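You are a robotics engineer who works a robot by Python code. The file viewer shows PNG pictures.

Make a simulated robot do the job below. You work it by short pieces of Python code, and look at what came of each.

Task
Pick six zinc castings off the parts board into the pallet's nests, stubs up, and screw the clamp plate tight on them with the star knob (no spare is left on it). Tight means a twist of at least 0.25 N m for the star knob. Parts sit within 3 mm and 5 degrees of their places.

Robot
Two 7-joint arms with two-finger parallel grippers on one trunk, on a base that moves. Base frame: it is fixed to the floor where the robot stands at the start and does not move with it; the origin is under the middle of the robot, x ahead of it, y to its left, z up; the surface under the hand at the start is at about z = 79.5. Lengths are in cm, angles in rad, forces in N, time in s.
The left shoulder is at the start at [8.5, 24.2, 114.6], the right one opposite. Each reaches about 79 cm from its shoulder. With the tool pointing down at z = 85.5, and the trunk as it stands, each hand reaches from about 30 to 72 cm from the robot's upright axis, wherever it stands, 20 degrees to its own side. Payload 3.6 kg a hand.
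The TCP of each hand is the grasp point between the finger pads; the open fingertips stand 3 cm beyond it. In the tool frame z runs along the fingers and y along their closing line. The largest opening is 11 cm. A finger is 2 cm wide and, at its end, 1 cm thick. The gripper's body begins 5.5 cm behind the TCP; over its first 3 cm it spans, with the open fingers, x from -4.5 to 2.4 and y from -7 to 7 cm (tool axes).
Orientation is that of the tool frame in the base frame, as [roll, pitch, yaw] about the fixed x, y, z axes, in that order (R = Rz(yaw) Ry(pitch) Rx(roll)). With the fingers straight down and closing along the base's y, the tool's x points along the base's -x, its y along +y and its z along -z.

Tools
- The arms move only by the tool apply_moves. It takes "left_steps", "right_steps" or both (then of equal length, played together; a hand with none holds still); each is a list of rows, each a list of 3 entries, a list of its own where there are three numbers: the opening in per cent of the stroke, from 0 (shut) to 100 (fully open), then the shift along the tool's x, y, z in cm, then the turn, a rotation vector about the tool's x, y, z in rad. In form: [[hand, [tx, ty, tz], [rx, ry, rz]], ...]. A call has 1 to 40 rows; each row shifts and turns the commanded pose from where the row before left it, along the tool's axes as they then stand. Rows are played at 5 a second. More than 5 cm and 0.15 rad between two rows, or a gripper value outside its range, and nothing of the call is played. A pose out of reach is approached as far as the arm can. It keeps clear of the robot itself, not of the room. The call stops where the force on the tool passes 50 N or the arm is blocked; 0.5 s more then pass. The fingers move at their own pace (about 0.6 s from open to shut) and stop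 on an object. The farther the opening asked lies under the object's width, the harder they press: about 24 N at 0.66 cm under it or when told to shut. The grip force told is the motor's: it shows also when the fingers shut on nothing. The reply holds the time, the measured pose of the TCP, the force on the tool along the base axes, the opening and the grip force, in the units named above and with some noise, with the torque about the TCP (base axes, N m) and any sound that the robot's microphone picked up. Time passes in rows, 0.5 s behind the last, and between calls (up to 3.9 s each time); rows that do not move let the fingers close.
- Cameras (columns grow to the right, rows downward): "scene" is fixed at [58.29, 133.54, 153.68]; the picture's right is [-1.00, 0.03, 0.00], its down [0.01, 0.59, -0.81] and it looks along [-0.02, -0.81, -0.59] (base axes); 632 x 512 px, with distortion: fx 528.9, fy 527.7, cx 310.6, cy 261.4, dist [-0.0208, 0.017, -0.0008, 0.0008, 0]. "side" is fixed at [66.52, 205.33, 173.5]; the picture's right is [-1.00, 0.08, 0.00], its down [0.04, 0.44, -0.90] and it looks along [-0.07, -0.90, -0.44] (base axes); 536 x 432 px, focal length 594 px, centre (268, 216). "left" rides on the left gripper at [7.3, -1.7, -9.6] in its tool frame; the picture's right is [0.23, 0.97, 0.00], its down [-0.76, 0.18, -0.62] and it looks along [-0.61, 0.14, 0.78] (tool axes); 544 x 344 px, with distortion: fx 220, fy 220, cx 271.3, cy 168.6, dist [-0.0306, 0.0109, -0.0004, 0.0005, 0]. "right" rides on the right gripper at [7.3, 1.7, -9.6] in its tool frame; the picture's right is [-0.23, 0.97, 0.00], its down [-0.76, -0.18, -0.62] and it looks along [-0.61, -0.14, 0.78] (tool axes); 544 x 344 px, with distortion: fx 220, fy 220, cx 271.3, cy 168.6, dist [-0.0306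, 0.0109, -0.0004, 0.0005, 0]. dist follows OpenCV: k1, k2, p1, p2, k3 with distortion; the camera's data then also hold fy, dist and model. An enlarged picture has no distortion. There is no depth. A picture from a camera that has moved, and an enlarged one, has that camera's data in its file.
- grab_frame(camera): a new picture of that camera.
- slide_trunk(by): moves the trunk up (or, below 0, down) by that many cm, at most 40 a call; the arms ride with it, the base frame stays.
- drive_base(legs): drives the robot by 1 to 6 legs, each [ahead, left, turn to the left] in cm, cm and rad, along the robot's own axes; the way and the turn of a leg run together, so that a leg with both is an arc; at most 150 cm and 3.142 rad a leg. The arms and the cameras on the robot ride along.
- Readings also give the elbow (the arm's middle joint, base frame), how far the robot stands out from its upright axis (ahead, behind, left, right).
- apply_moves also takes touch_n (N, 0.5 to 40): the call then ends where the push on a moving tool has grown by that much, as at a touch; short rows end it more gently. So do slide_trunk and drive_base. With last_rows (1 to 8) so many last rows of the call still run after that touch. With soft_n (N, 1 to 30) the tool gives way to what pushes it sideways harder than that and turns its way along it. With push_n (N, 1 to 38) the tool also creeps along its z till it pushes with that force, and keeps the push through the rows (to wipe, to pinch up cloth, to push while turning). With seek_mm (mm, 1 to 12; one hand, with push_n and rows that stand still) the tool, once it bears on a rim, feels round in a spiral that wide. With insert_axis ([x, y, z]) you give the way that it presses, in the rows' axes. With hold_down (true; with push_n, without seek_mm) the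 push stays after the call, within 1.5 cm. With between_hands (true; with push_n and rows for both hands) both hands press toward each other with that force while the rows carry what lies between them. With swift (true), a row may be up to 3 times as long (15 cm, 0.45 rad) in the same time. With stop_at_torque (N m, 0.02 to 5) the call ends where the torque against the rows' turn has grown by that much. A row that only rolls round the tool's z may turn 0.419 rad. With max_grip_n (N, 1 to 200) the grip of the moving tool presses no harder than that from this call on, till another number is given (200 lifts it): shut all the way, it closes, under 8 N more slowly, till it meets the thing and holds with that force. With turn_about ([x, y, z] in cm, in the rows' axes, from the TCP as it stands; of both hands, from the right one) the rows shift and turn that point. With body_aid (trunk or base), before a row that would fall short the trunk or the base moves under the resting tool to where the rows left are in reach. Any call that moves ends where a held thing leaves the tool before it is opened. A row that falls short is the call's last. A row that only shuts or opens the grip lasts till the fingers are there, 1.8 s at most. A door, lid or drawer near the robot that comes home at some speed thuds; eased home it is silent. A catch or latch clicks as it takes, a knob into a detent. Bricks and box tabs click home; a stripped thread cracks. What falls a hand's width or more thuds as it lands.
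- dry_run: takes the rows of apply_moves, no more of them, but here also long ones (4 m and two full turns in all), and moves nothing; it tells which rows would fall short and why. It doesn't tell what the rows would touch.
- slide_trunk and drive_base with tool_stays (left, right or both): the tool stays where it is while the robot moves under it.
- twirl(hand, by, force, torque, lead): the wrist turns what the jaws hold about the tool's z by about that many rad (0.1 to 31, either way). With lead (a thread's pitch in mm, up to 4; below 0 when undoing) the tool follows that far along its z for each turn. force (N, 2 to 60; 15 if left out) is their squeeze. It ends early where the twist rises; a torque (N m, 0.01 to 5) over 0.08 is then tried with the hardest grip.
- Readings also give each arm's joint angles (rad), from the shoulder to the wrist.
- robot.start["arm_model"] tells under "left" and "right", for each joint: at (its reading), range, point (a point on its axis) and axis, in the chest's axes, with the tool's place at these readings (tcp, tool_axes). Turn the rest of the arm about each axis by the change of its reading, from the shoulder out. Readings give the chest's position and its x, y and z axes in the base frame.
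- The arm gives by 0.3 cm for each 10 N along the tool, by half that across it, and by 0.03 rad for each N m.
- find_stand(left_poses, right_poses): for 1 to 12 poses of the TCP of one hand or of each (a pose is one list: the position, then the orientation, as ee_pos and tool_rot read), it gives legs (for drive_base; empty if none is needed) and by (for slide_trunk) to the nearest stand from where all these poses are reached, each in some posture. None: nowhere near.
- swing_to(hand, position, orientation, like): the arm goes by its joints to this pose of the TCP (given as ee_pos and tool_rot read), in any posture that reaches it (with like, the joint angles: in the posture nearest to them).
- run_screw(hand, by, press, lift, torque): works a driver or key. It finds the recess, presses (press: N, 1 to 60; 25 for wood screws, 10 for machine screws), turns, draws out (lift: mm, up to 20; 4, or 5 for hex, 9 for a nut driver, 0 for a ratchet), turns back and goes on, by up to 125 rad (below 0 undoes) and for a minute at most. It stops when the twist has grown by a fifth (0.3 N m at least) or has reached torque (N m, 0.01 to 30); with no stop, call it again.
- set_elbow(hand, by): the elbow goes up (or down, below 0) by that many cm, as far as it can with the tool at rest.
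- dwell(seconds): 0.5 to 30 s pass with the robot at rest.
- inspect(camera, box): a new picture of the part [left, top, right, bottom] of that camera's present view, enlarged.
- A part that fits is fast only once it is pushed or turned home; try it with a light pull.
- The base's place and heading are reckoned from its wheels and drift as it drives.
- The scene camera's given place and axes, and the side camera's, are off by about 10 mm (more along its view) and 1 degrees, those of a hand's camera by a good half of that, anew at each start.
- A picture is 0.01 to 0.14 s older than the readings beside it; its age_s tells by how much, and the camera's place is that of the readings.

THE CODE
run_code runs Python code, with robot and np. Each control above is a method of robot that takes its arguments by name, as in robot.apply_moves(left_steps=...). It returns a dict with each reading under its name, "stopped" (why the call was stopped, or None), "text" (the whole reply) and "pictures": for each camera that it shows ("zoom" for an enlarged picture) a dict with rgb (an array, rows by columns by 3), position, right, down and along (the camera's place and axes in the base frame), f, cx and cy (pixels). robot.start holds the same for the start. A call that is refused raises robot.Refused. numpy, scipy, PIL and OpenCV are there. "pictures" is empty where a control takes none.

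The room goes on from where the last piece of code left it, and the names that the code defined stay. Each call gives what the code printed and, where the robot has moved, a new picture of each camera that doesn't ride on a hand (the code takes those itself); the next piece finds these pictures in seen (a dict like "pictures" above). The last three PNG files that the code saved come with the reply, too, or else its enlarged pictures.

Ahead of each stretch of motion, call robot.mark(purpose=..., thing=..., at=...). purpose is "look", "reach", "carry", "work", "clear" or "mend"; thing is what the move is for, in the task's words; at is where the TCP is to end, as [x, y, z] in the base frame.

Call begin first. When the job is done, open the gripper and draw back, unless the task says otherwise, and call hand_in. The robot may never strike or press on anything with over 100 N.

Request:
begin()

```text
The code runs in /workdir/runs/start0.
t: 0.0
left_ee_pos: [26.17, 40.49, 111.92]
left_tool_rot: [3.141, 0.001, -3.141]
left_force: [1.0, 0.8, -0.5]
left_wrist_torque: [0.01, 0.0, 0.02]
left_gripper_width: 11.0
left_grasp_force: 0.0
left_joint angles: [0.707, 2.56, -0.431, 2.335, 2.829, -1.482, 0.564]
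left_elbow: [-2.03, 42.44, 137.94]
right_ee_pos: [41.09, 1.48, 121.52]
right_tool_rot: [3.141, -0.001, 3.14]
right_force: [-0.8, 1.2, 0.1]
right_wrist_torque: [-0.02, -0.01, -0.01]
right_gripper_width: 11.0
right_grasp_force: 0.0
right_joint angles: [2.44, 0.136, -1.59, 1.447, -1.637, 2.133, -2.522]
right_elbow: [32.75, -25.41, 134.41]
trunk travel left (down, up): [-26.3, 50.0]
robot x, y, heading: [0.05, 0.05, -0.001]
stands out: [46.9, 27.0, 49.5, 31.3]
chest position: [6.63, 0.06, 114.89]
chest axes: [[0.9831, 0.0, -0.1831], [0.0, 1.0, -0.0002], [0.1831, 0.0002, 0.9831]]
at 0 s; pictures: scene, side
```

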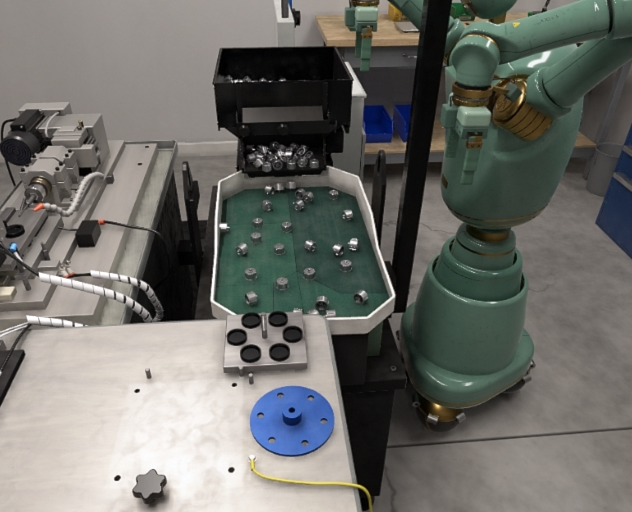

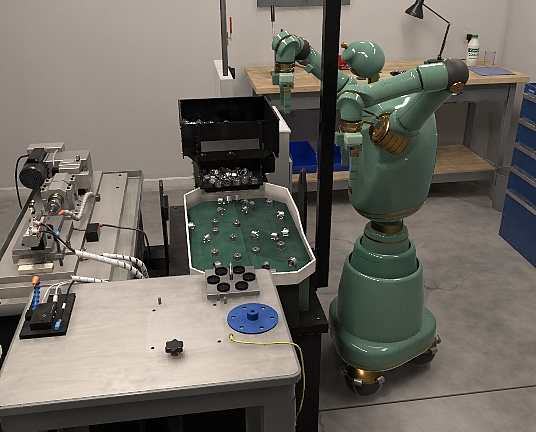

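```python
print(robot.start.keys())
print(robot.start['arm_model'])
from PIL import Image
def save(p,name):
    Image.fromarray(p['rgb']).save(name)
r=robot.inspect(camera='scene',box=[205,170,405,340]); z1=r['pictures']['zoom']; save(z1,'z1.png'); print({k:v for k,v in z1.items() if k!='rgb'}, z1['rgb'].shape)
r=robot.inspect(camera='scene',box=[210,295,330,395]); z2=r['pictures']['zoom']; save(z2,'z2.png')
r=robot.inspect(camera='scene',box=[110,355,350,512]); z3=r['pictures']['zoom']; save(z3,'z3.png')
print(r['text'])
```

```text
dict_keys(['stopped', 'text', 't', 'left_ee_pos', 'left_tool_rot', 'left_force', 'left_wrist_torque', 'left_gripper_width', 'left_grasp_force', 'left_joint angles', 'left_elbow', 'right_ee_pos', 'right_tool_rot', 'right_force', 'right_wrist_torque', 'right_gripper_width', 'right_grasp_force', 'right_joint angles', 'right_elbow', 'trunk travel left (down, up)', 'robot x, y, heading', 'stands out', 'chest position', 'chest axes', 'pictures', 'arm_model'])
{'left': {'at': [0.70633, 2.55987, -0.43057, 2.33508, 2.82848, -1.48161, 0.56461], 'range': [[-1.15192, 2.96706], [-0.40143, 2.56563], [-2.56563, 2.56563], [0.03491, 2.51327], [-2.86234, 2.86234], [-2.86234, 2.86234], [-3.00197, 3.00197]], 'point': [[1.95, 17.35, 0.02], [1.95, 24.15, 0.02], [-3.13, 29.29, 5.97], [-12.53, 42.31, 21.06], [-2.93, 42.98, 21.95], [16.3, 40.47, 19.22], [17.3, 40.47, 13.81]], 'axis': [[0.0, -1.0, -0.0002], [0.7604, -0.0001, 0.6494], [0.5426, -0.5493, -0.6355], [0.0067, 0.7594, -0.6506], [-0.9819, 0.1283, 0.1396], [-0.5472, -0.7315, 0.4068], [-0.1831, -0.0001, 0.9831]], 'slides': [False, False, False, False, False, False, False], 'tcp': [19.78, 40.47, 0.54], 'tool_axes': [[-0.9831, 0.0002, -0.1831], [0.0002, 1.0, 0.0001], [0.1831, 0.0001, -0.9831]]}, 'right': {'at':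 [2.44032, 0.13648, -1.58982, 1.44618, -1.63625, 2.13192, -2.52252], 'range': [[-1.15192, 2.96706], [-0.40143, 2.56563], [-2.56563, 2.56563], [0.03491, 2.51327], [-2.86234, 2.86234], [-2.86234, 2.86234], [-3.00197, 3.00197]], 'point': [[1.95, -17.39, 0.02], [1.95, -24.19, 0.02], [7.93, -25.47, 7.1], [22.18, -25.55, 23.91], [25.66, -17.4, 27.77], [29.2, 1.51, 31.4], [30.2, 1.51, 25.99]], 'axis': [[0.0, -1.0, -0.0002], [0.7643, 0.0001, -0.6449], [0.6389, -0.1362, 0.7571], [-0.7625, 0.0187, 0.6468], [0.1809, 0.9659, 0.1853], [-0.4031, 0.7052, -0.5832], [0.1824, 0.0004, -0.9832]], 'slides': [False, False, False, False, False, False, False], 'tcp': [32.67, 1.52, 12.72], 'tool_axes': [[-0.9832, -0.0005, -0.1824], [-0.0005, 1.0, 0.0003], [0.1824, 0.0004, -0.9832]]}}
{'position': array([ 58.29, 133.54, 153.68]), 'right': array([-0.9997,  0.0251,  0.    ]), 'down': array([ 0.0149,  0.5928, -0.8052]), 'along': array([-0.0202, -0.805 , -0.593 ]), 'f': 1582.3, 'cx': 332.9, 'cy': 274.3, 'age_s': 0.046} (511, 632, 3)
2.62 times; it has an f, cx and cy of its own
at 0 s; pictures: z1.png, z2.png, z3.png
```

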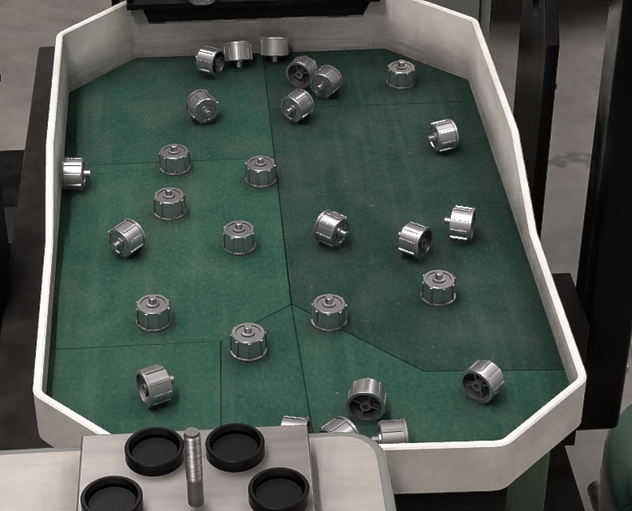

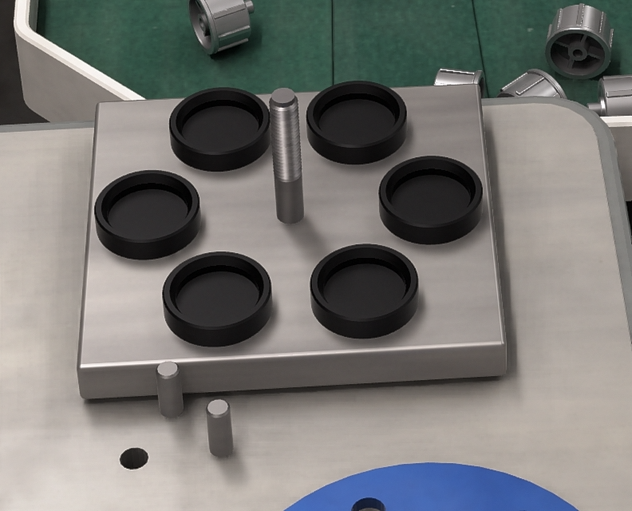

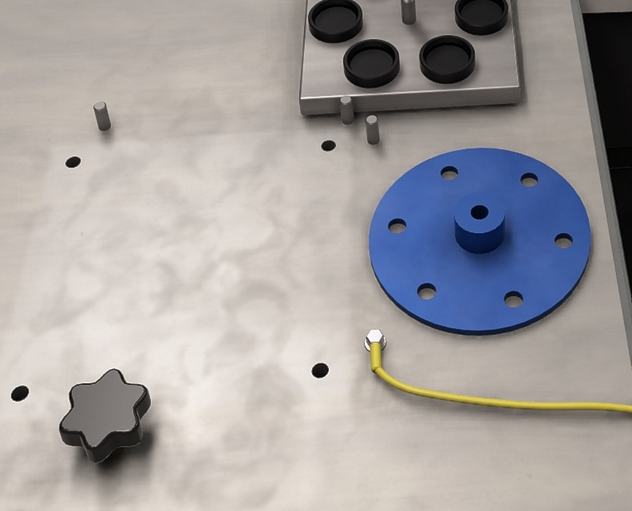

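```python
L0=robot.grab_frame(camera='left')['pictures']['left']; R0=robot.grab_frame(camera='right')['pictures']['right']
for p in (L0,R0): print({k:v for k,v in p.items() if k!='rgb'})
def up(p,name,s=2):
    im=Image.fromarray(p['rgb']); im.resize((im.width*s,im.height*s),Image.LANCZOS).save(name)
up(L0,'l.png'); up(R0,'r.png')
r=robot.inspect(camera='side',box=[140,180,340,380]); s1=r['pictures']['zoom']; save(s1,'s1.png')
print({k:v for k,v in robot.start['pictures']['scene'].items() if k!='rgb'})
```

```text
{'position': array([ 18.99,  38.88, 121.37]), 'right': array([-2.277e-01,  9.737e-01,  4.000e-04]), 'down': array([0.7617, 0.178 , 0.6229]), 'along': array([ 0.6065,  0.1422, -0.7822]), 'f': 220.0, 'cx': 271.3, 'cy': 168.6, 'fy': 220.0, 'dist': array([-0.0306,  0.0109, -0.0004,  0.0005,  0.    ]), 'model': 'radial', 'age_s': 0.026}
{'position': array([ 33.92,   3.24, 131.17]), 'right': array([2.272e-01, 9.738e-01, 8.000e-04]), 'down': array([ 0.763 , -0.1785,  0.6213]), 'along': array([ 0.6051, -0.1406, -0.7836]), 'f': 220.0, 'cx': 271.3, 'cy': 168.6, 'fy': 220.0, 'dist': array([-0.0306,  0.0109, -0.0004,  0.0005,  0.    ]), 'model': 'radial', 'age_s': 0.018}
{'position': array([ 58.29, 133.54, 153.68]), 'right': array([-0.9997,  0.0251,  0.    ]), 'down': array([ 0.0149,  0.5928, -0.8052]), 'along': array([-0.0202, -0.805 , -0.593 ]), 'f': 528.9, 'cx': 310.6, 'cy': 261.4, 'fy': 527.7, 'dist': array([-0.0208,  0.017 , -0.0008,  0.0008,  0.    ]), 'model': 'radial', 'age_s': 0.046}
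at 0 s; pictures: l.png, r.png, s1.png
```

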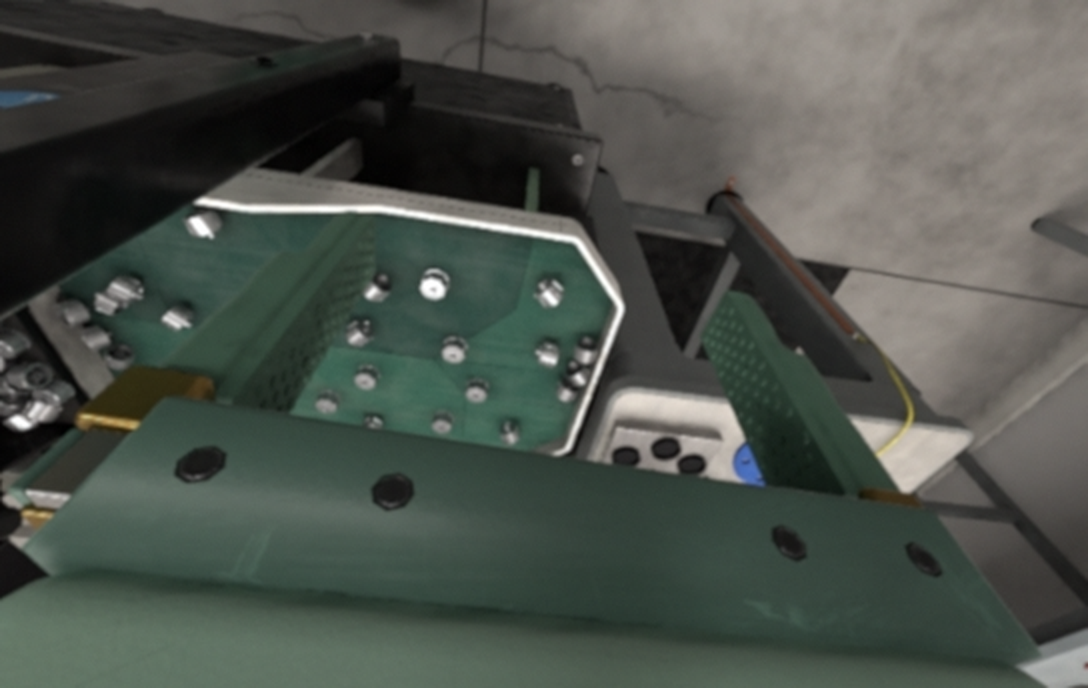

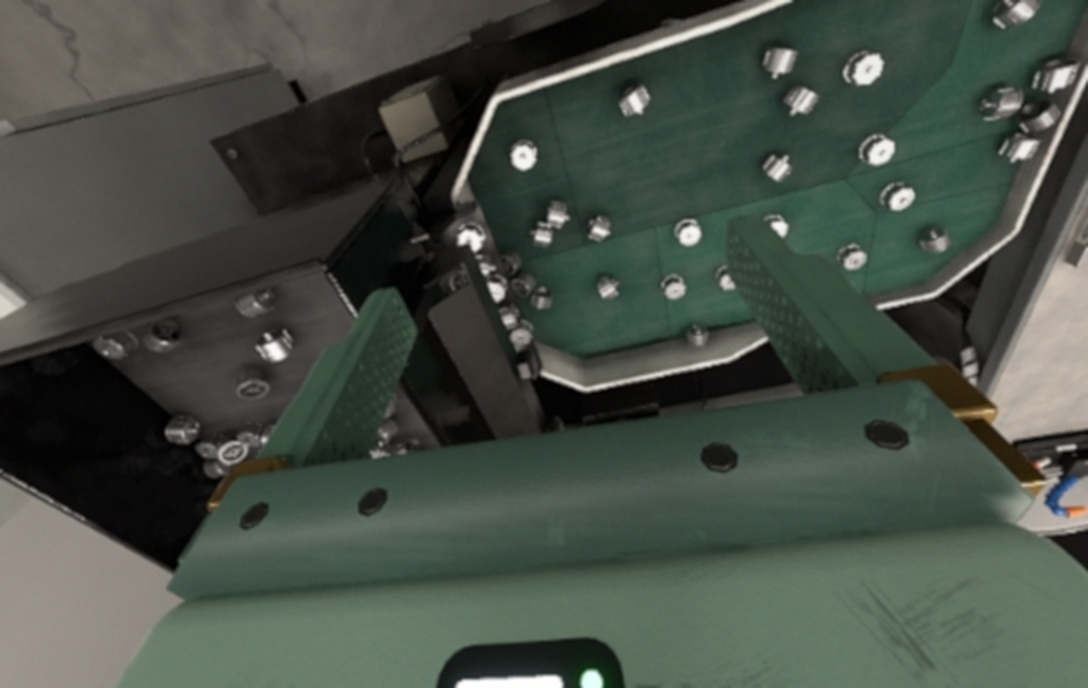

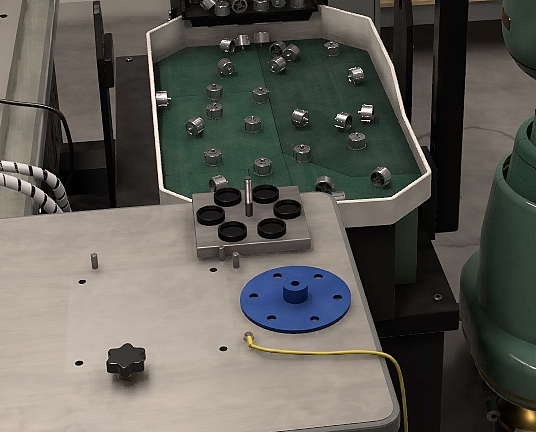

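```python
import cv2
from scipy.spatial.transform import Rotation as Rot
from scipy.optimize import least_squares
def camR(p):
    M=np.array([p['right'],p['down'],p['along']],float).T
    U,S,Vt=np.linalg.svd(M); return U@Vt
def norm_xy(p,uv):
    uv=np.array(uv,float).reshape(-1,1,2)
    K=np.array([[p['f'],0,p['cx']],[0,p.get('fy',p['f']),p['cy']],[0,0,1]],float)
    d=np.array(p.get('dist',np.zeros(5)),float)
    return cv2.undistortPoints(uv,K,d).reshape(-1,2)
def ray(p,u,v):
    x,y=norm_xy(p,[u,v])[0]; d=camR(p)@np.array([x,y,1]); return np.array(p['position'],float),d/np.linalg.norm(d)
def onz(p,u,v,z):
    o,d=ray(p,u,v); return o+d*(z-o[2])/d[2]
def proj(p,X):
    X=np.array(X,float).reshape(-1,3); c=(X-p['position'])@camR(p)
    x=c[:,0]/c[:,2]; y=c[:,1]/c[:,2]
    k1,k2,p1,p2,k3=p.get('dist',np.zeros(5)); r2=x*x+y*y; f=1+k1*r2+k2*r2*r2+k3*r2**3
    xd=x*f+2*p1*x*y+p2*(r2+2*x*x); yd=y*f+p1*(r2+2*y*y)+2*p2*x*y
    return np.stack([p['f']*xd+p['cx'],p.get('fy',p['f'])*yd+p['cy']],1)
def tri(obs):
    A=np.zeros((3,3)); b=np.zeros(3); rs=[ray(*o) for o in obs]
    for o,d in rs:
        M=np.eye(3)-np.outer(d,d); A+=M; b+=M@o
    X=np.linalg.solve(A,b)
    return X,[float(np.linalg.norm(np.cross(X-o,d))) for o,d in rs]
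np.set_printoptions(precision=2,suppress=True,linewidth=150)
S0=robot.start['pictures']['scene']; D0=robot.start['pictures']['side']
ob={
'A':[(z1,438,286),(s1,357,140),(L0,434/2,284/2),(R0,864/2,68/2)],
'B':[(z1,329,311),(s1,301,153),(L0,454/2,349/2),(R0,877/2,150/2)],
'C':[(z1,249,341),(s1,262,167),(L0,477/2,391/2),(R0,898/2,196/2)],
'D':[(z1,154,312),(s1,213,157),(L0,442/2,423/2),(R0,852/2,257/2)],
'E':[(z1,239,236),(s1,253,124),(L0,366/2,377/2)],
'F':[(z1,170,203),(s1,214,110),(L0,327/2,403/2)],
'G':[(z1,261,171),(s1,261,95),(R0,688/2,232/2)],
'H':[(z1,175,158),(s1,215,91),(R0,674/2,287/2)],
'I':[(z1,401,74),(s1,332,48),(R0,524/2,155/2)],
}
for k,o in ob.items(): print(k,*[np.array(a) for a in tri(o)])
print('nest',tri([(z2,431,190),(s1,288,207),(L0,665/2,448/2)]))
print('nest',tri([(z2,357,113),(s1,265,192),(L0,626/2,457/2)]))
print('nest',tri([(z2,364,280),(s1,271,226),(L0,692/2,465/2)]))
print('stud',tri([(z2,284,97),(s1,248,180)]))
print('hub',tri([(z3,479,212),(s1,295,283)]))
print('knob',tri([(z3,105,409),(s1,126,356)]))
r=robot.inspect(camera='side',box=[230,0,530,330]); s2=r['pictures']['zoom']; up(s2,'s2.png')
up(S0,'S0.png'); up(D0,'D0.png')
```

```text
A [47.52 33.58 78.79] [0.07 0.58 0.7  0.71]
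B [56.41 36.79 78.85] [0.25 0.57 0.66 0.62]
C [62.61 40.59 79.05] [0.35 0.55 0.65 0.47]
D [70.03 36.66 79.06] [0.38 0.65 0.85 0.48]
E [63.79 25.33 78.17] [0.4  0.47 0.68]
F [69.92 20.01 78.24] [0.55 0.53 0.92]
G [61.99 16.01 78.28] [0.37 0.31 0.13]
H [69.69 13.83 78.39] [0.4  0.36 0.35]
I [48.43 -2.36 77.66] [0.23 0.43 0.23]
nest (array([60.01, 64.41, 86.51]), [0.3553931395299701, 0.35311033055951624, 0.07350958346572832])
nest (array([62.81, 60.24, 86.45]), [0.3954039703361545, 0.4078946036035518, 0.12050426305119342])
nest (array([62.31, 69.11, 86.78]), [0.4277949611459232, 0.42291758456515466, 0.11202462451976906])
stud (array([65.14, 60.98, 88.38]), [0.05332155950853844, 0.05332155950855197])
hub (array([60.09, 80.53, 85.62]), [0.15398450992286497, 0.15398450992286855])
knob (array([79.29, 93.07, 86.12]), [0.11726038510192657, 0.11726038510194904])
at 0 s; pictures: s2.png, S0.png, D0.png
```

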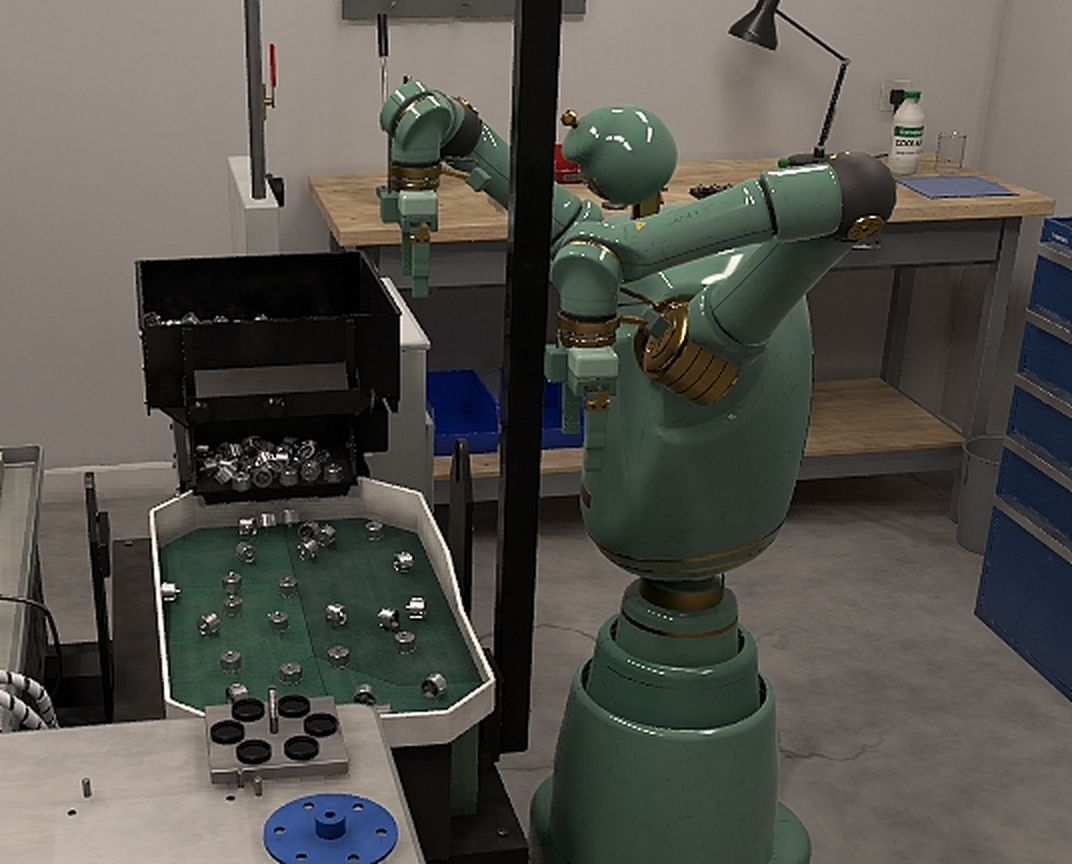

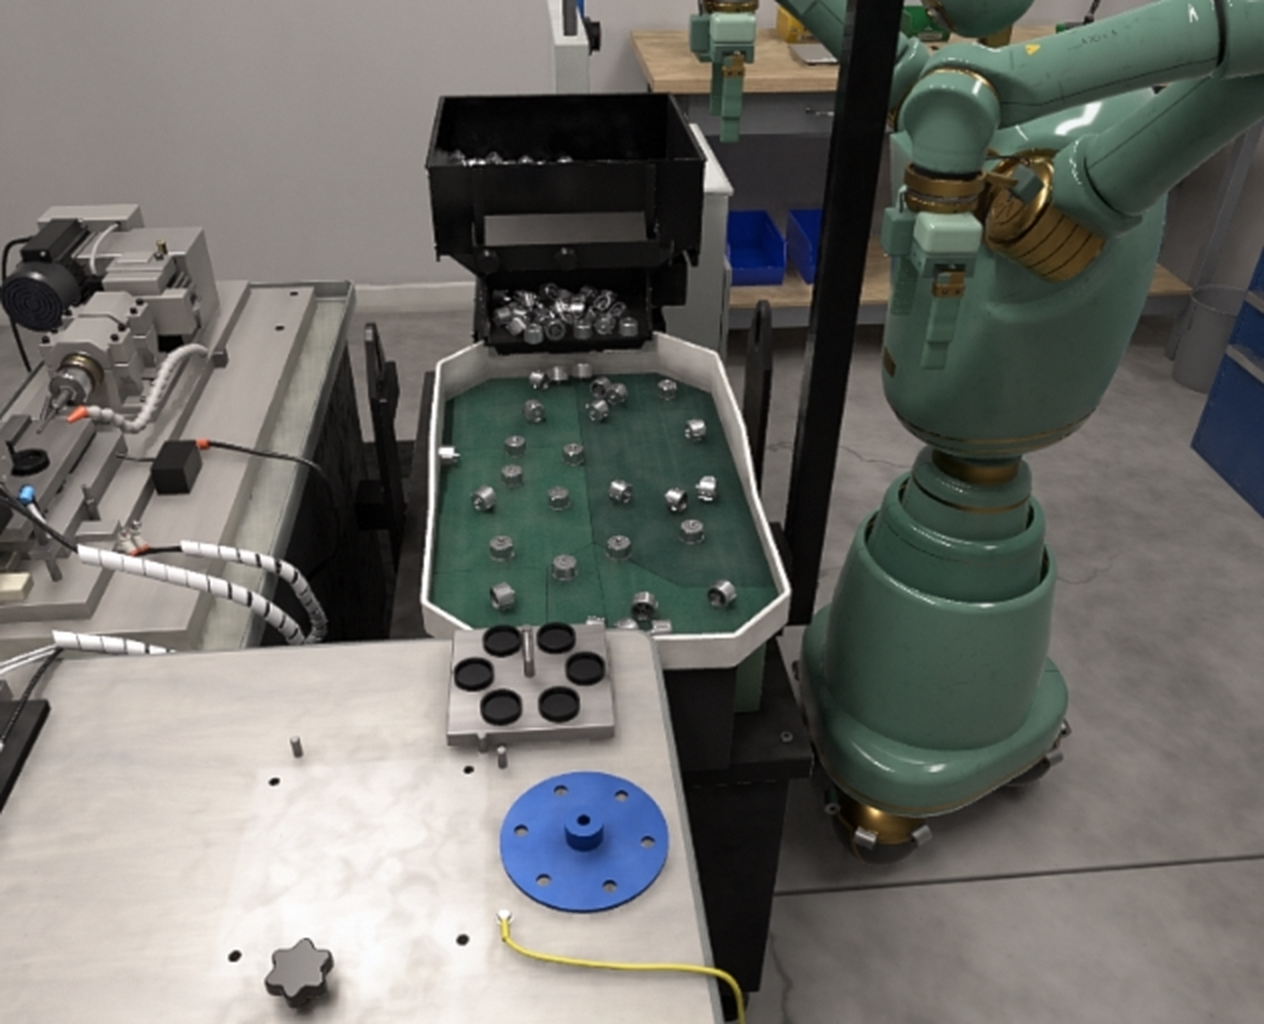

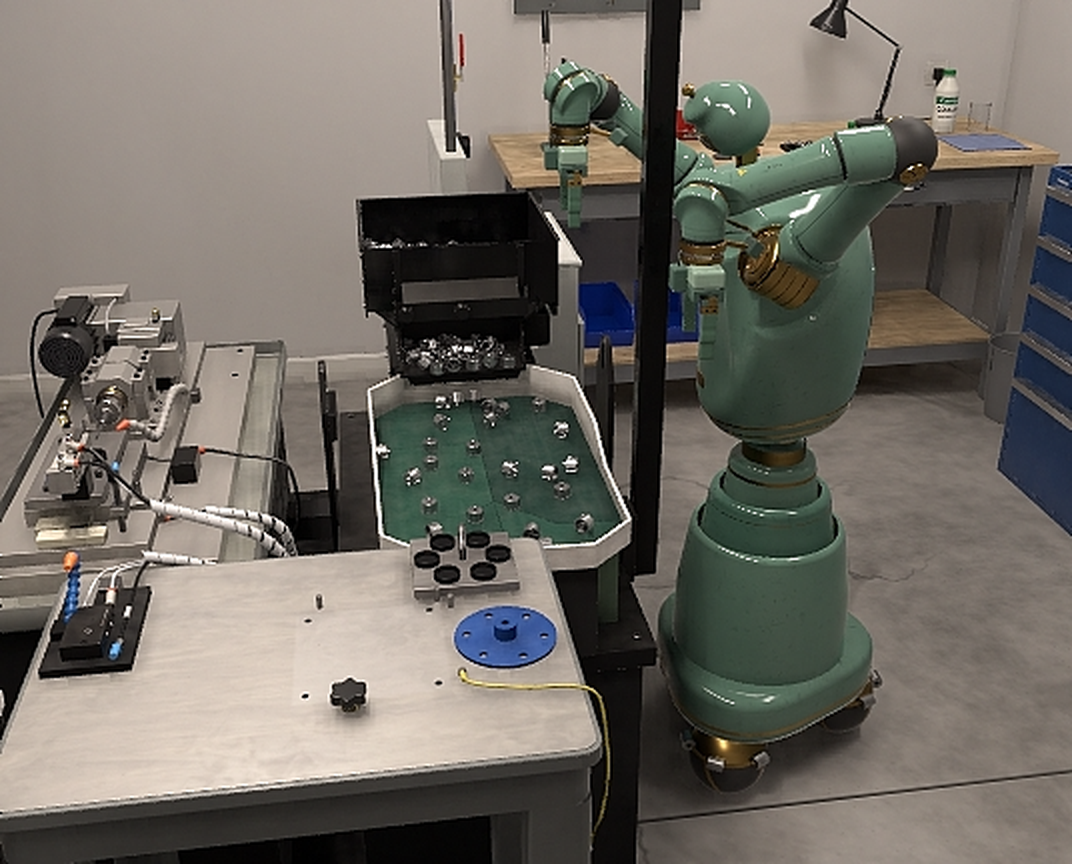

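```python
def zoom(cam,box):
    return robot.inspect(camera=cam,box=[int(round(b)) for b in box])['pictures']['zoom']
za=zoom('scene',[235,215,360,315]); up(za,'za.png')
zk=zoom('scene',[115,455,185,512]); zk2=zoom('side',[150,328,200,368])
im=Image.new('RGB',(1200,520)); im.paste(Image.fromarray(zk['rgb']),(0,0)); im.paste(Image.fromarray(zk2['rgb']),(640,0)); im.save('zk.png')
zp=zoom('side',[195,258,290,338]); up(zp,'zp.png')
print('stand corner',tri([(L0,300,70),(S0,406,378.5),(D0,327.5,325)]))
print('bolt',tri([(L0,578/2,160/2),(S0,786/2,737/2),(D0,637/2,636/2)]))
print('post bottom',tri([(L0,398/2,42/2),(S0,812/2,622/2),(D0,657/2,572/2)]))
print('post bottom2',tri([(L0,400/2,85/2),(S0,788/2,622/2),(D0,636/2,572/2)]))
print('rim corner',tri([(L0,622/2,303/2),(S0,738/2,636/2),(D0,592/2,547/2)]))
print('table corner',tri([(L0,968/2,438/2),(D0,597/2,750/2)]))
print('caster',onz(L0,725/2,200/2,5))
for nm,P in (('L',robot.start['left_ee_pos']),('R',robot.start['right_ee_pos'])):
    P=np.array(P); pts=[P+[dx,dy,-3] for dy in (6.5,-5.5) for dx in(-1,1)]
    print(nm,proj(S0,pts).ravel()*2,proj(D0,pts).ravel()*2)
```

```text
stand corner (array([33.72, 50.12, 57.23]), [0.6697463592592638, 0.118279089204724, 0.7229040229311994])
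bolt (array([36.54, 47.8 , 58.38]), [0.4993064614119777, 0.0514456164749141, 0.550389935468526])
post bottom (array([28.54, 21.73, 53.51]), [0.3013357388390727, 0.22399406079694528, 0.49399764326680096])
post bottom2 (array([32.72, 22.7 , 54.57]), [0.32136312381144944, 0.6869592437087084, 0.3817703673434051])
rim corner (array([44.79, 53.89, 79.89]), [0.5141350223110682, 0.5983281975162309, 0.8884214446218271])
table corner (array([ 51.35, 104.47,  84.88]), [0.1926397739325681, 0.19263977393255163])
caster [51.41 97.52  5.  ]
L [958.56 351.3  936.94 351.53 925.   296.48 905.32 296.66] [729.81 344.98 716.3  345.4  712.16 316.2  699.43 316.57]
R [751.19 123.12 733.97 123.23 739.26  95.68 723.3   95.78] [595.81 210.49 584.18 210.75 587.35 192.47 576.3  192.7 ]
at 0 s; pictures: za.png, zk.png, zp.png
```

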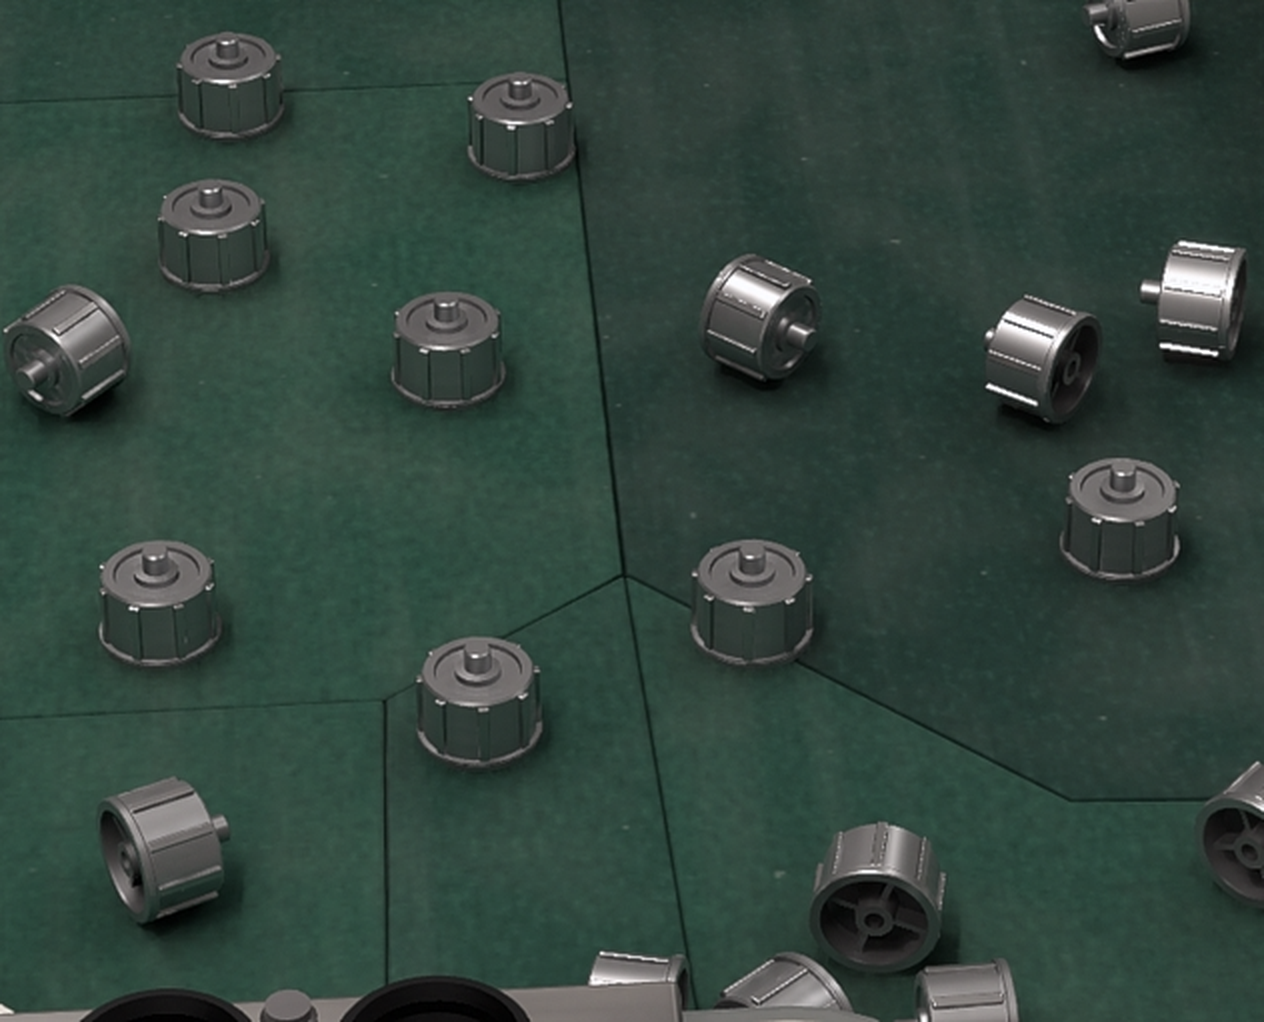

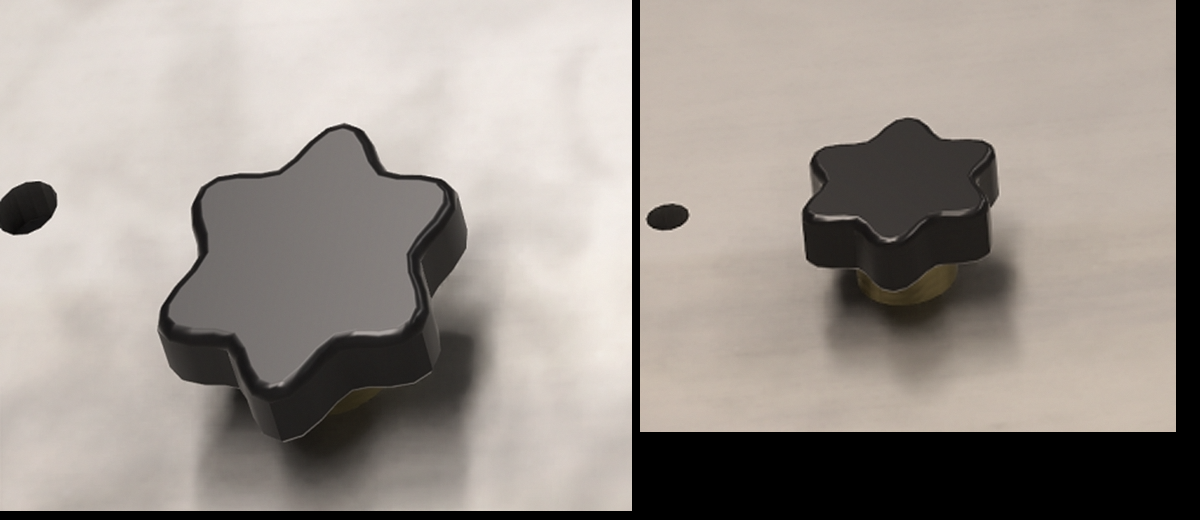

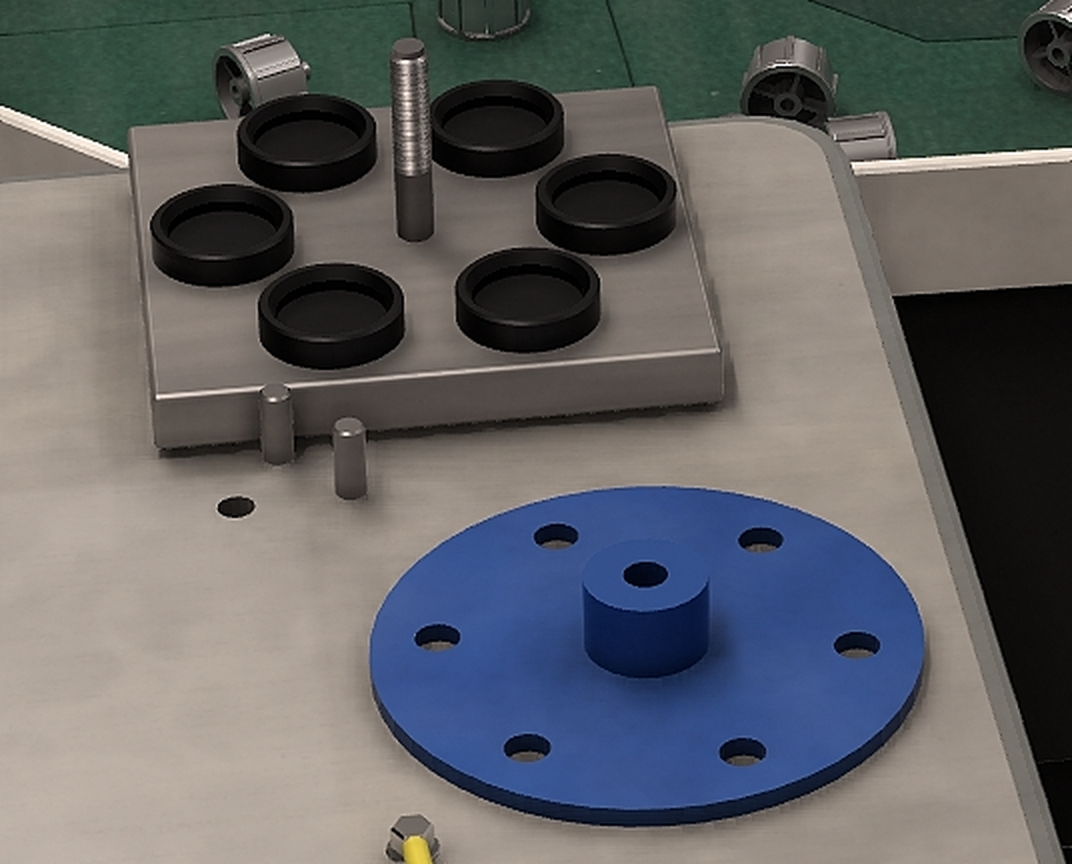

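```python
def dn(p,yaw=0): return [float(p[0]),float(p[1]),float(p[2]),np.pi,0.0,float(np.pi+yaw)]
cast=[(47.5,33.6),(56.4,36.8),(62.6,40.6),(70,36.7),(63.8,25.3),(62,16)]
nest=[(60,64.4),(70.6,65),(68,69.5)]
for yaw in (0,-0.6,0.5):
    Lp=[dn((*c,82),yaw) for c in cast]+[dn((*c,91),yaw) for c in nest]+[dn((60,80.5,89),yaw)]
    for extra in ([],[dn((79,93,90),yaw)]):
        try: print(yaw,len(extra),robot.find_stand(left_poses=Lp+extra)['text'])
        except Exception as e: print(e)
r=robot.find_stand(right_poses=[dn((*c,82)) for c in cast]+[dn((*c,91)) for c in nest],left_poses=[dn((60,80.5,89)),dn((79,93,90)),dn((65,65,97))]); print(r)
r=robot.dry_run(left_steps=[[50,[-21,-7,25],[0,0,0]],[50,[-10,0,0],[0,0,0]],[50,[-10,0,0],[0,0,0]]]); print(r)
for uv in [(885,860),(1045,775),(805,690)]: print(onz(S0,uv[0]/2,uv[1]/2,2))
```

```text
0 0 legs: [[7.5, 37.5, 0.0], [0.0, 0.0, -0.524]]
by: 0.0
0 1 legs: [[7.5, 60.0, 0.0], [0.0, 0.0, -1.047]]
by: -20.0
-0.6 0 legs: [[7.5, 37.5, 0.0], [0.0, 0.0, -0.524]]
by: 0.0
-0.6 1 legs: [[7.5, 60.0, 0.0], [0.0, 0.0, -1.047]]
by: -20.0
0.5 0 legs: [[7.5, 37.5, 0.0], [0.0, 0.0, -0.524]]
by: 0.0
0.5 1 legs: [[7.5, 60.0, 0.0], [0.0, 0.0, -1.047]]
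by: -20.0
{'stopped': None, 'text': 'legs: [[22.5, 75.0, 0.0]]\nby: 0.0', 'legs': [[22.5, 75.0, 0.0]], 'by': 0.0, 'pictures': {}}
{'stopped': None, 'text': 'every row is in reach', 'every row is in reach': '', 'pictures': {}}
[11.   25.08  2.  ]
[-22.42   7.63   2.  ]
[ 17.95 -15.16   2.  ]
at 0 s; pictures: scene, side
```

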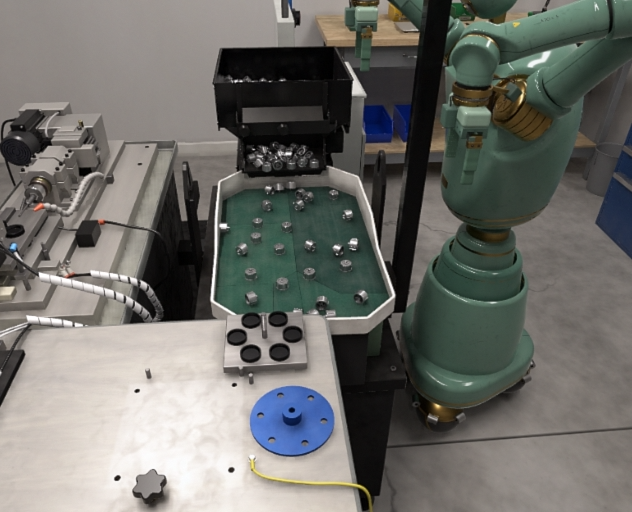

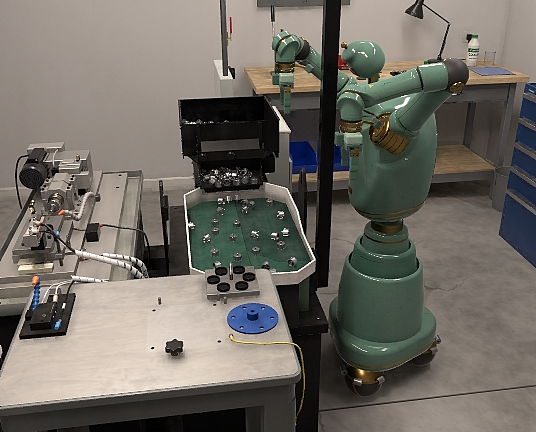

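```python
def Rdown(yaw): return Rot.from_euler('xyz',[np.pi,0,np.pi+yaw])
def rows_from(p0,R0,poses):
    rows=[];p=np.array(p0,float);R=R0
    for g,q,Rq in poses:
        q=np.array(q,float)
        rows.append([float(g),[float(a) for a in R.inv().apply(q-p)],[float(a) for a in (R.inv()*Rq).as_rotvec()]]); p=q;R=Rq
    return rows
def test(base,seq):
    bx,by,h=base; Rb=Rot.from_euler('z',h)
    poses=[(50,Rb.inv().apply(np.array(p)-[bx,by,0]),Rdown(y-h)) for p,y in seq]
    return robot.dry_run(left_steps=rows_from(robot.start['left_ee_pos'],Rdown(0),poses))['text']
for base in [(6.3,58.3,-1.05)]:
  for y in (0,-0.5,-1.05):
    s1_=[((50,36,92),y),((47.5,33.6,81),y),((50,40,97),y),((60,64.4,97),y),((60,64.4,90),y),((60,60,97),y),((62,16,90),y),((62,16,81),y),((62,20,92),y),((70.5,65,98),y),((70.5,65,90),y),((60,80.5,98),y),((60,80.5,88),y),((65,65,100),y),((79.3,93,97),y),((79.3,93,88),y),((65,65,102),y)]
    print(base,y,test(base,s1_))
for tgt in [(28,-22,120),(26,-30,118),(30,-18,121.5)]:
    print(robot.dry_run(right_steps=rows_from(robot.start['right_ee_pos'],Rdown(0),[(100,tgt,Rdown(0))]))['text'])
```

```text
(6.3, 58.3, -1.05) 0 every row is in reach
(6.3, 58.3, -1.05) -0.5 every row is in reach
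(6.3, 58.3, -1.05) -1.05 every row is in reach
every row is in reach
every row is in reach
every row is in reach
at 0 s; pictures: scene, side
```

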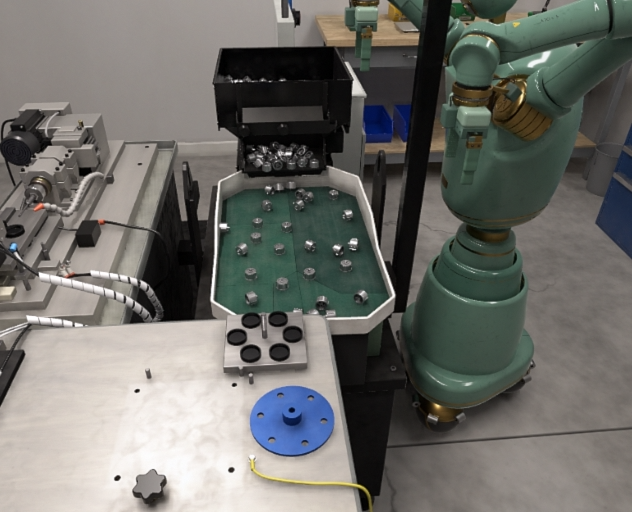

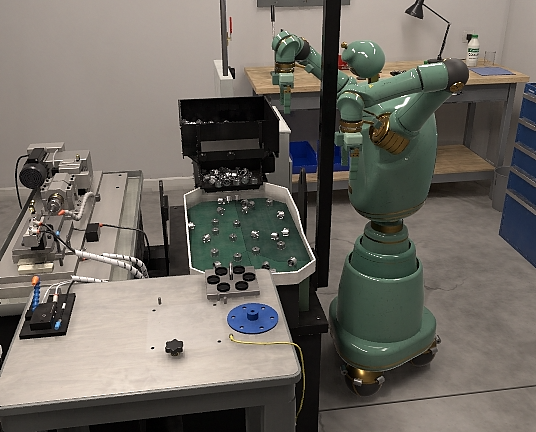

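```python
from scipy.interpolate import splprep, splev
ST=dict(robot.start)
def upd(r):
    for k,v in r.items():
        if k!='pictures': ST[k]=v
    return r
def pose(h='left'): return np.array(ST[h+'_ee_pos'],float),Rot.from_euler('xyz',ST[h+'_tool_rot'])
def show(r,h='left'):
    print('stopped:',r['stopped'],'| t',r.get('t'),'pos',r.get(h+'_ee_pos'),'rot',r.get(h+'_tool_rot'),'F',r.get(h+'_force'),'T',r.get(h+'_wrist_torque'),'w',r.get(h+'_gripper_width'),'g',r.get(h+'_grasp_force'))
    print('   q',r.get(h+'_joint angles'),'elbow',r.get(h+'_elbow'),'base',r.get('robot x, y, heading'),'chest',r.get('chest position'))
def rounded(pts,rad):
    pts=[np.array(p,float) for p in pts]; out=[pts[0]]
    for i in range(1,len(pts)-1):
        a,b,c=pts[i-1],pts[i],pts[i+1]; r_=rad[i-1] if hasattr(rad,'__len__') else rad
        la=np.linalg.norm(a-b); lc=np.linalg.norm(c-b)
        p=b+(a-b)/la*min(r_,la*(0.8 if i==1 else 0.5)); q=b+(c-b)/lc*min(r_,lc*(0.8 if i==len(pts)-2 else 0.5))
        for t in np.linspace(0,1,15): out.append((1-t)**2*p+2*t*(1-t)*b+t*t*q)
    out.append(pts[-1]); return np.array(out)
def plan(way,R1,g0,g1=None,h='left',step=4.2,rad=4,gwin=(0,1),nmin=2):
    p0,R0=pose(h); P=rounded([p0]+list(way),rad)
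    s=np.r_[0,np.cumsum(np.linalg.norm(np.diff(P,axis=0),axis=1))]; L=s[-1]
    rv=(R0.inv()*R1).as_rotvec() if R1 is not None else np.zeros(3); g1=g0 if g1 is None else g1
    for n in range(nmin,41):
        w=np.array([min(1,(i+0.7)/2.5,(n-i-0.3)/3.0) for i in range(n)]); w/=w.sum()
        if w.max()*L<=step and w.max()*np.linalg.norm(rv)<=0.14: break
    f=np.cumsum(w); poses=[]
    for x in f:
        q=[np.interp(x*L,s,P[:,k]) for k in range(3)]
        gg=g0+(g1-g0)*np.clip((x-gwin[0])/(gwin[1]-gwin[0]),0,1)
        poses.append((float(np.clip(gg,0,100)),q,R0*Rot.from_rotvec(rv*x)))
    return rows_from(p0,R0,poses)
def go(way,R1,g0,g1=None,h='left',kw={},**k):
    r=upd(robot.apply_moves(**{h+'_steps':plan(way,R1,g0,g1,h,**k)},**kw)); show(r,h); return r
R0z=zoom('right',[310,0,544,160]); L0z=zoom('left',[140,110,400,260])
robot.mark(purpose='clear',thing='right hand, away from the post before driving',at=[28,-22,120])
r=go([(28,-22,120)],Rdown(0),100,h='right')
print(r['text'])
```

```text
stopped: None | t 2.2 pos [27.92, -21.91, 119.97] rot [3.139, 0.001, -3.141] F [0.5, -0.4, 0.7] T [-0.01, 0.0, 0.01] w 11.0 g 0.0
   q [2.573, 0.983, -1.478, 2.25, -1.564, 2.327, -2.588] elbow [21.63, -48.71, 129.08] base [0.05, 0.05, -0.001] chest [6.61, 0.03, 114.89]
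t: 2.2
left_ee_pos: [26.16, 40.44, 111.93]
left_tool_rot: [3.141, 0.001, -3.141]
left_force: [0.6, 0.0, -0.6]
left_wrist_torque: [-0.01, 0.01, -0.03]
left_gripper_width: 11.0
left_grasp_force: 0.1
left_joint angles: [0.705, 2.56, -0.431, 2.335, 2.829, -1.482, 0.565]
left_elbow: [-2.03, 42.44, 137.94]
right_ee_pos: [27.92, -21.91, 119.97]
right_tool_rot: [3.139, 0.001, -3.141]
right_force: [0.5, -0.4, 0.7]
right_wrist_torque: [-0.01, 0.0, 0.01]
right_gripper_width: 11.0
right_grasp_force: 0.0
right_joint angles: [2.573, 0.983, -1.478, 2.25, -1.564, 2.327, -2.588]
right_elbow: [21.63, -48.71, 129.08]
right joints allow a turn about the tool's z of: [5.585, -0.349]
trunk travel left (down, up): [-26.3, 50.0]
robot x, y, heading: [0.05, 0.05, -0.001]
stands out: [33.7, 27.0, 49.4, 54.9]
chest position: [6.61, 0.03, 114.89]
chest axes: [[0.9831, 0.0001, -0.183], [0.0, 1.0, 0.0002], [0.183, -0.0002, 0.9831]]
at 2 s; pictures: scene, side, 029_zoom.png, 030_zoom.png
```

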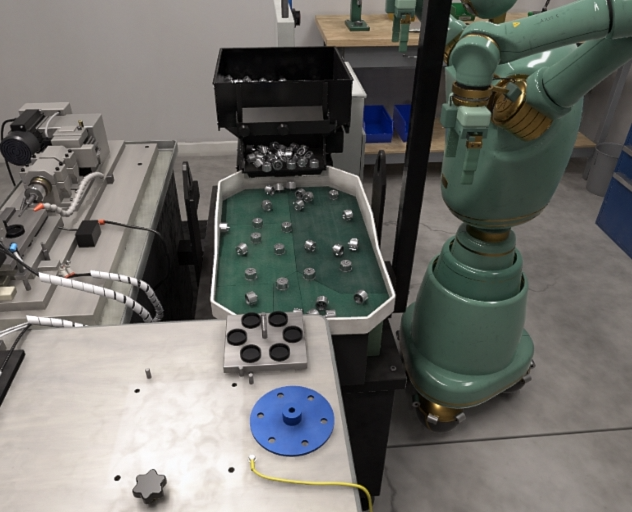

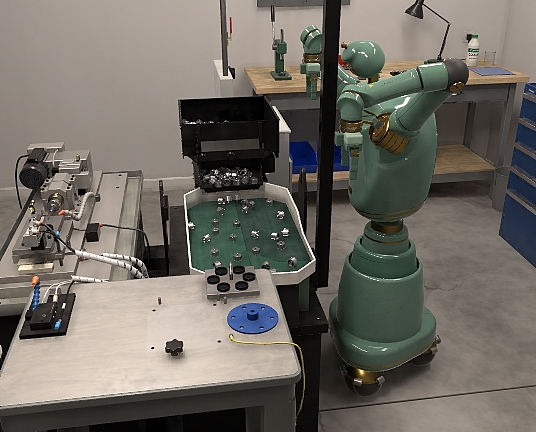

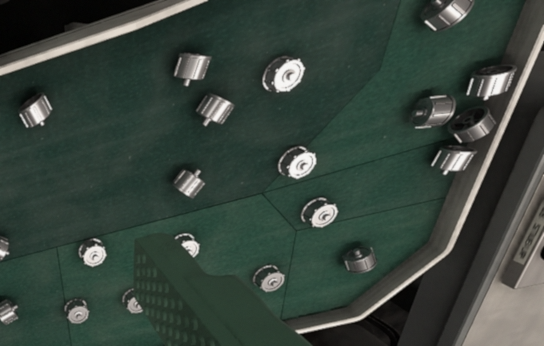

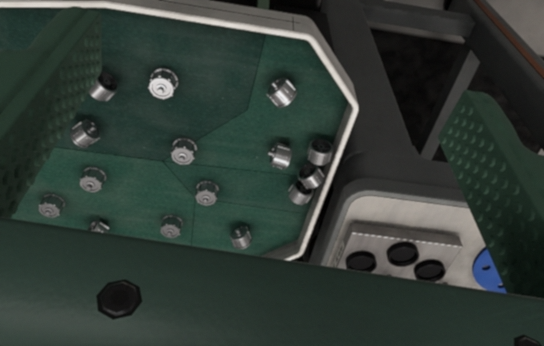

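```python
th=-1.05; v=Rot.from_euler('z',-th/2).apply([6.3,58.5,0])/(np.sin(th/2)/(th/2)); print(v)
robot.mark(purpose='reach',thing='stand between the parts board and the pallet',at=[54.4,56,112])
r=upd(robot.drive_base(legs=[[float(v[0]),float(v[1]),th]])); print(r['text'])
L1=robot.grab_frame(camera='left')['pictures']['left']; up(L1,'l.png')
```

```text
[-25.    56.33   0.  ]
t: 7.2
left_ee_pos: [55.04, 55.43, 111.77]
left_tool_rot: [-3.142, 0.001, 2.079]
left_force: [0.3, -0.4, -1.3]
left_wrist_torque: [0.0, 0.0, 0.0]
left_gripper_width: 11.0
left_grasp_force: 0.1
left_joint angles: [0.705, 2.56, -0.429, 2.335, 2.829, -1.482, 0.565]
left_elbow: [43.07, 80.81, 138.07]
right_ee_pos: [1.39, 23.61, 120.15]
right_tool_rot: [-3.141, -0.001, 2.078]
right_force: [-0.4, 0.2, 0.1]
right_wrist_torque: [-0.02, -0.03, 0.02]
right_gripper_width: 11.0
right_grasp_force: 0.1
right_joint angles: [2.574, 0.981, -1.48, 2.244, -1.567, 2.332, -2.592]
right_elbow: [-24.76, 16.23, 129.16]
trunk travel left (down, up): [-26.3, 50.0]
robot x, y, heading: [7.0, 58.83, -1.057]
stands out: [33.7, 30.3, 49.5, 54.8]
chest position: [10.22, 52.99, 114.88]
chest axes: [[0.4782, -0.859, -0.1831], [0.8737, 0.4865, -0.0003], [0.0893, -0.1598, 0.9831]]
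cut short: leg 1
at 7 s; pictures: scene, side, l.png
```

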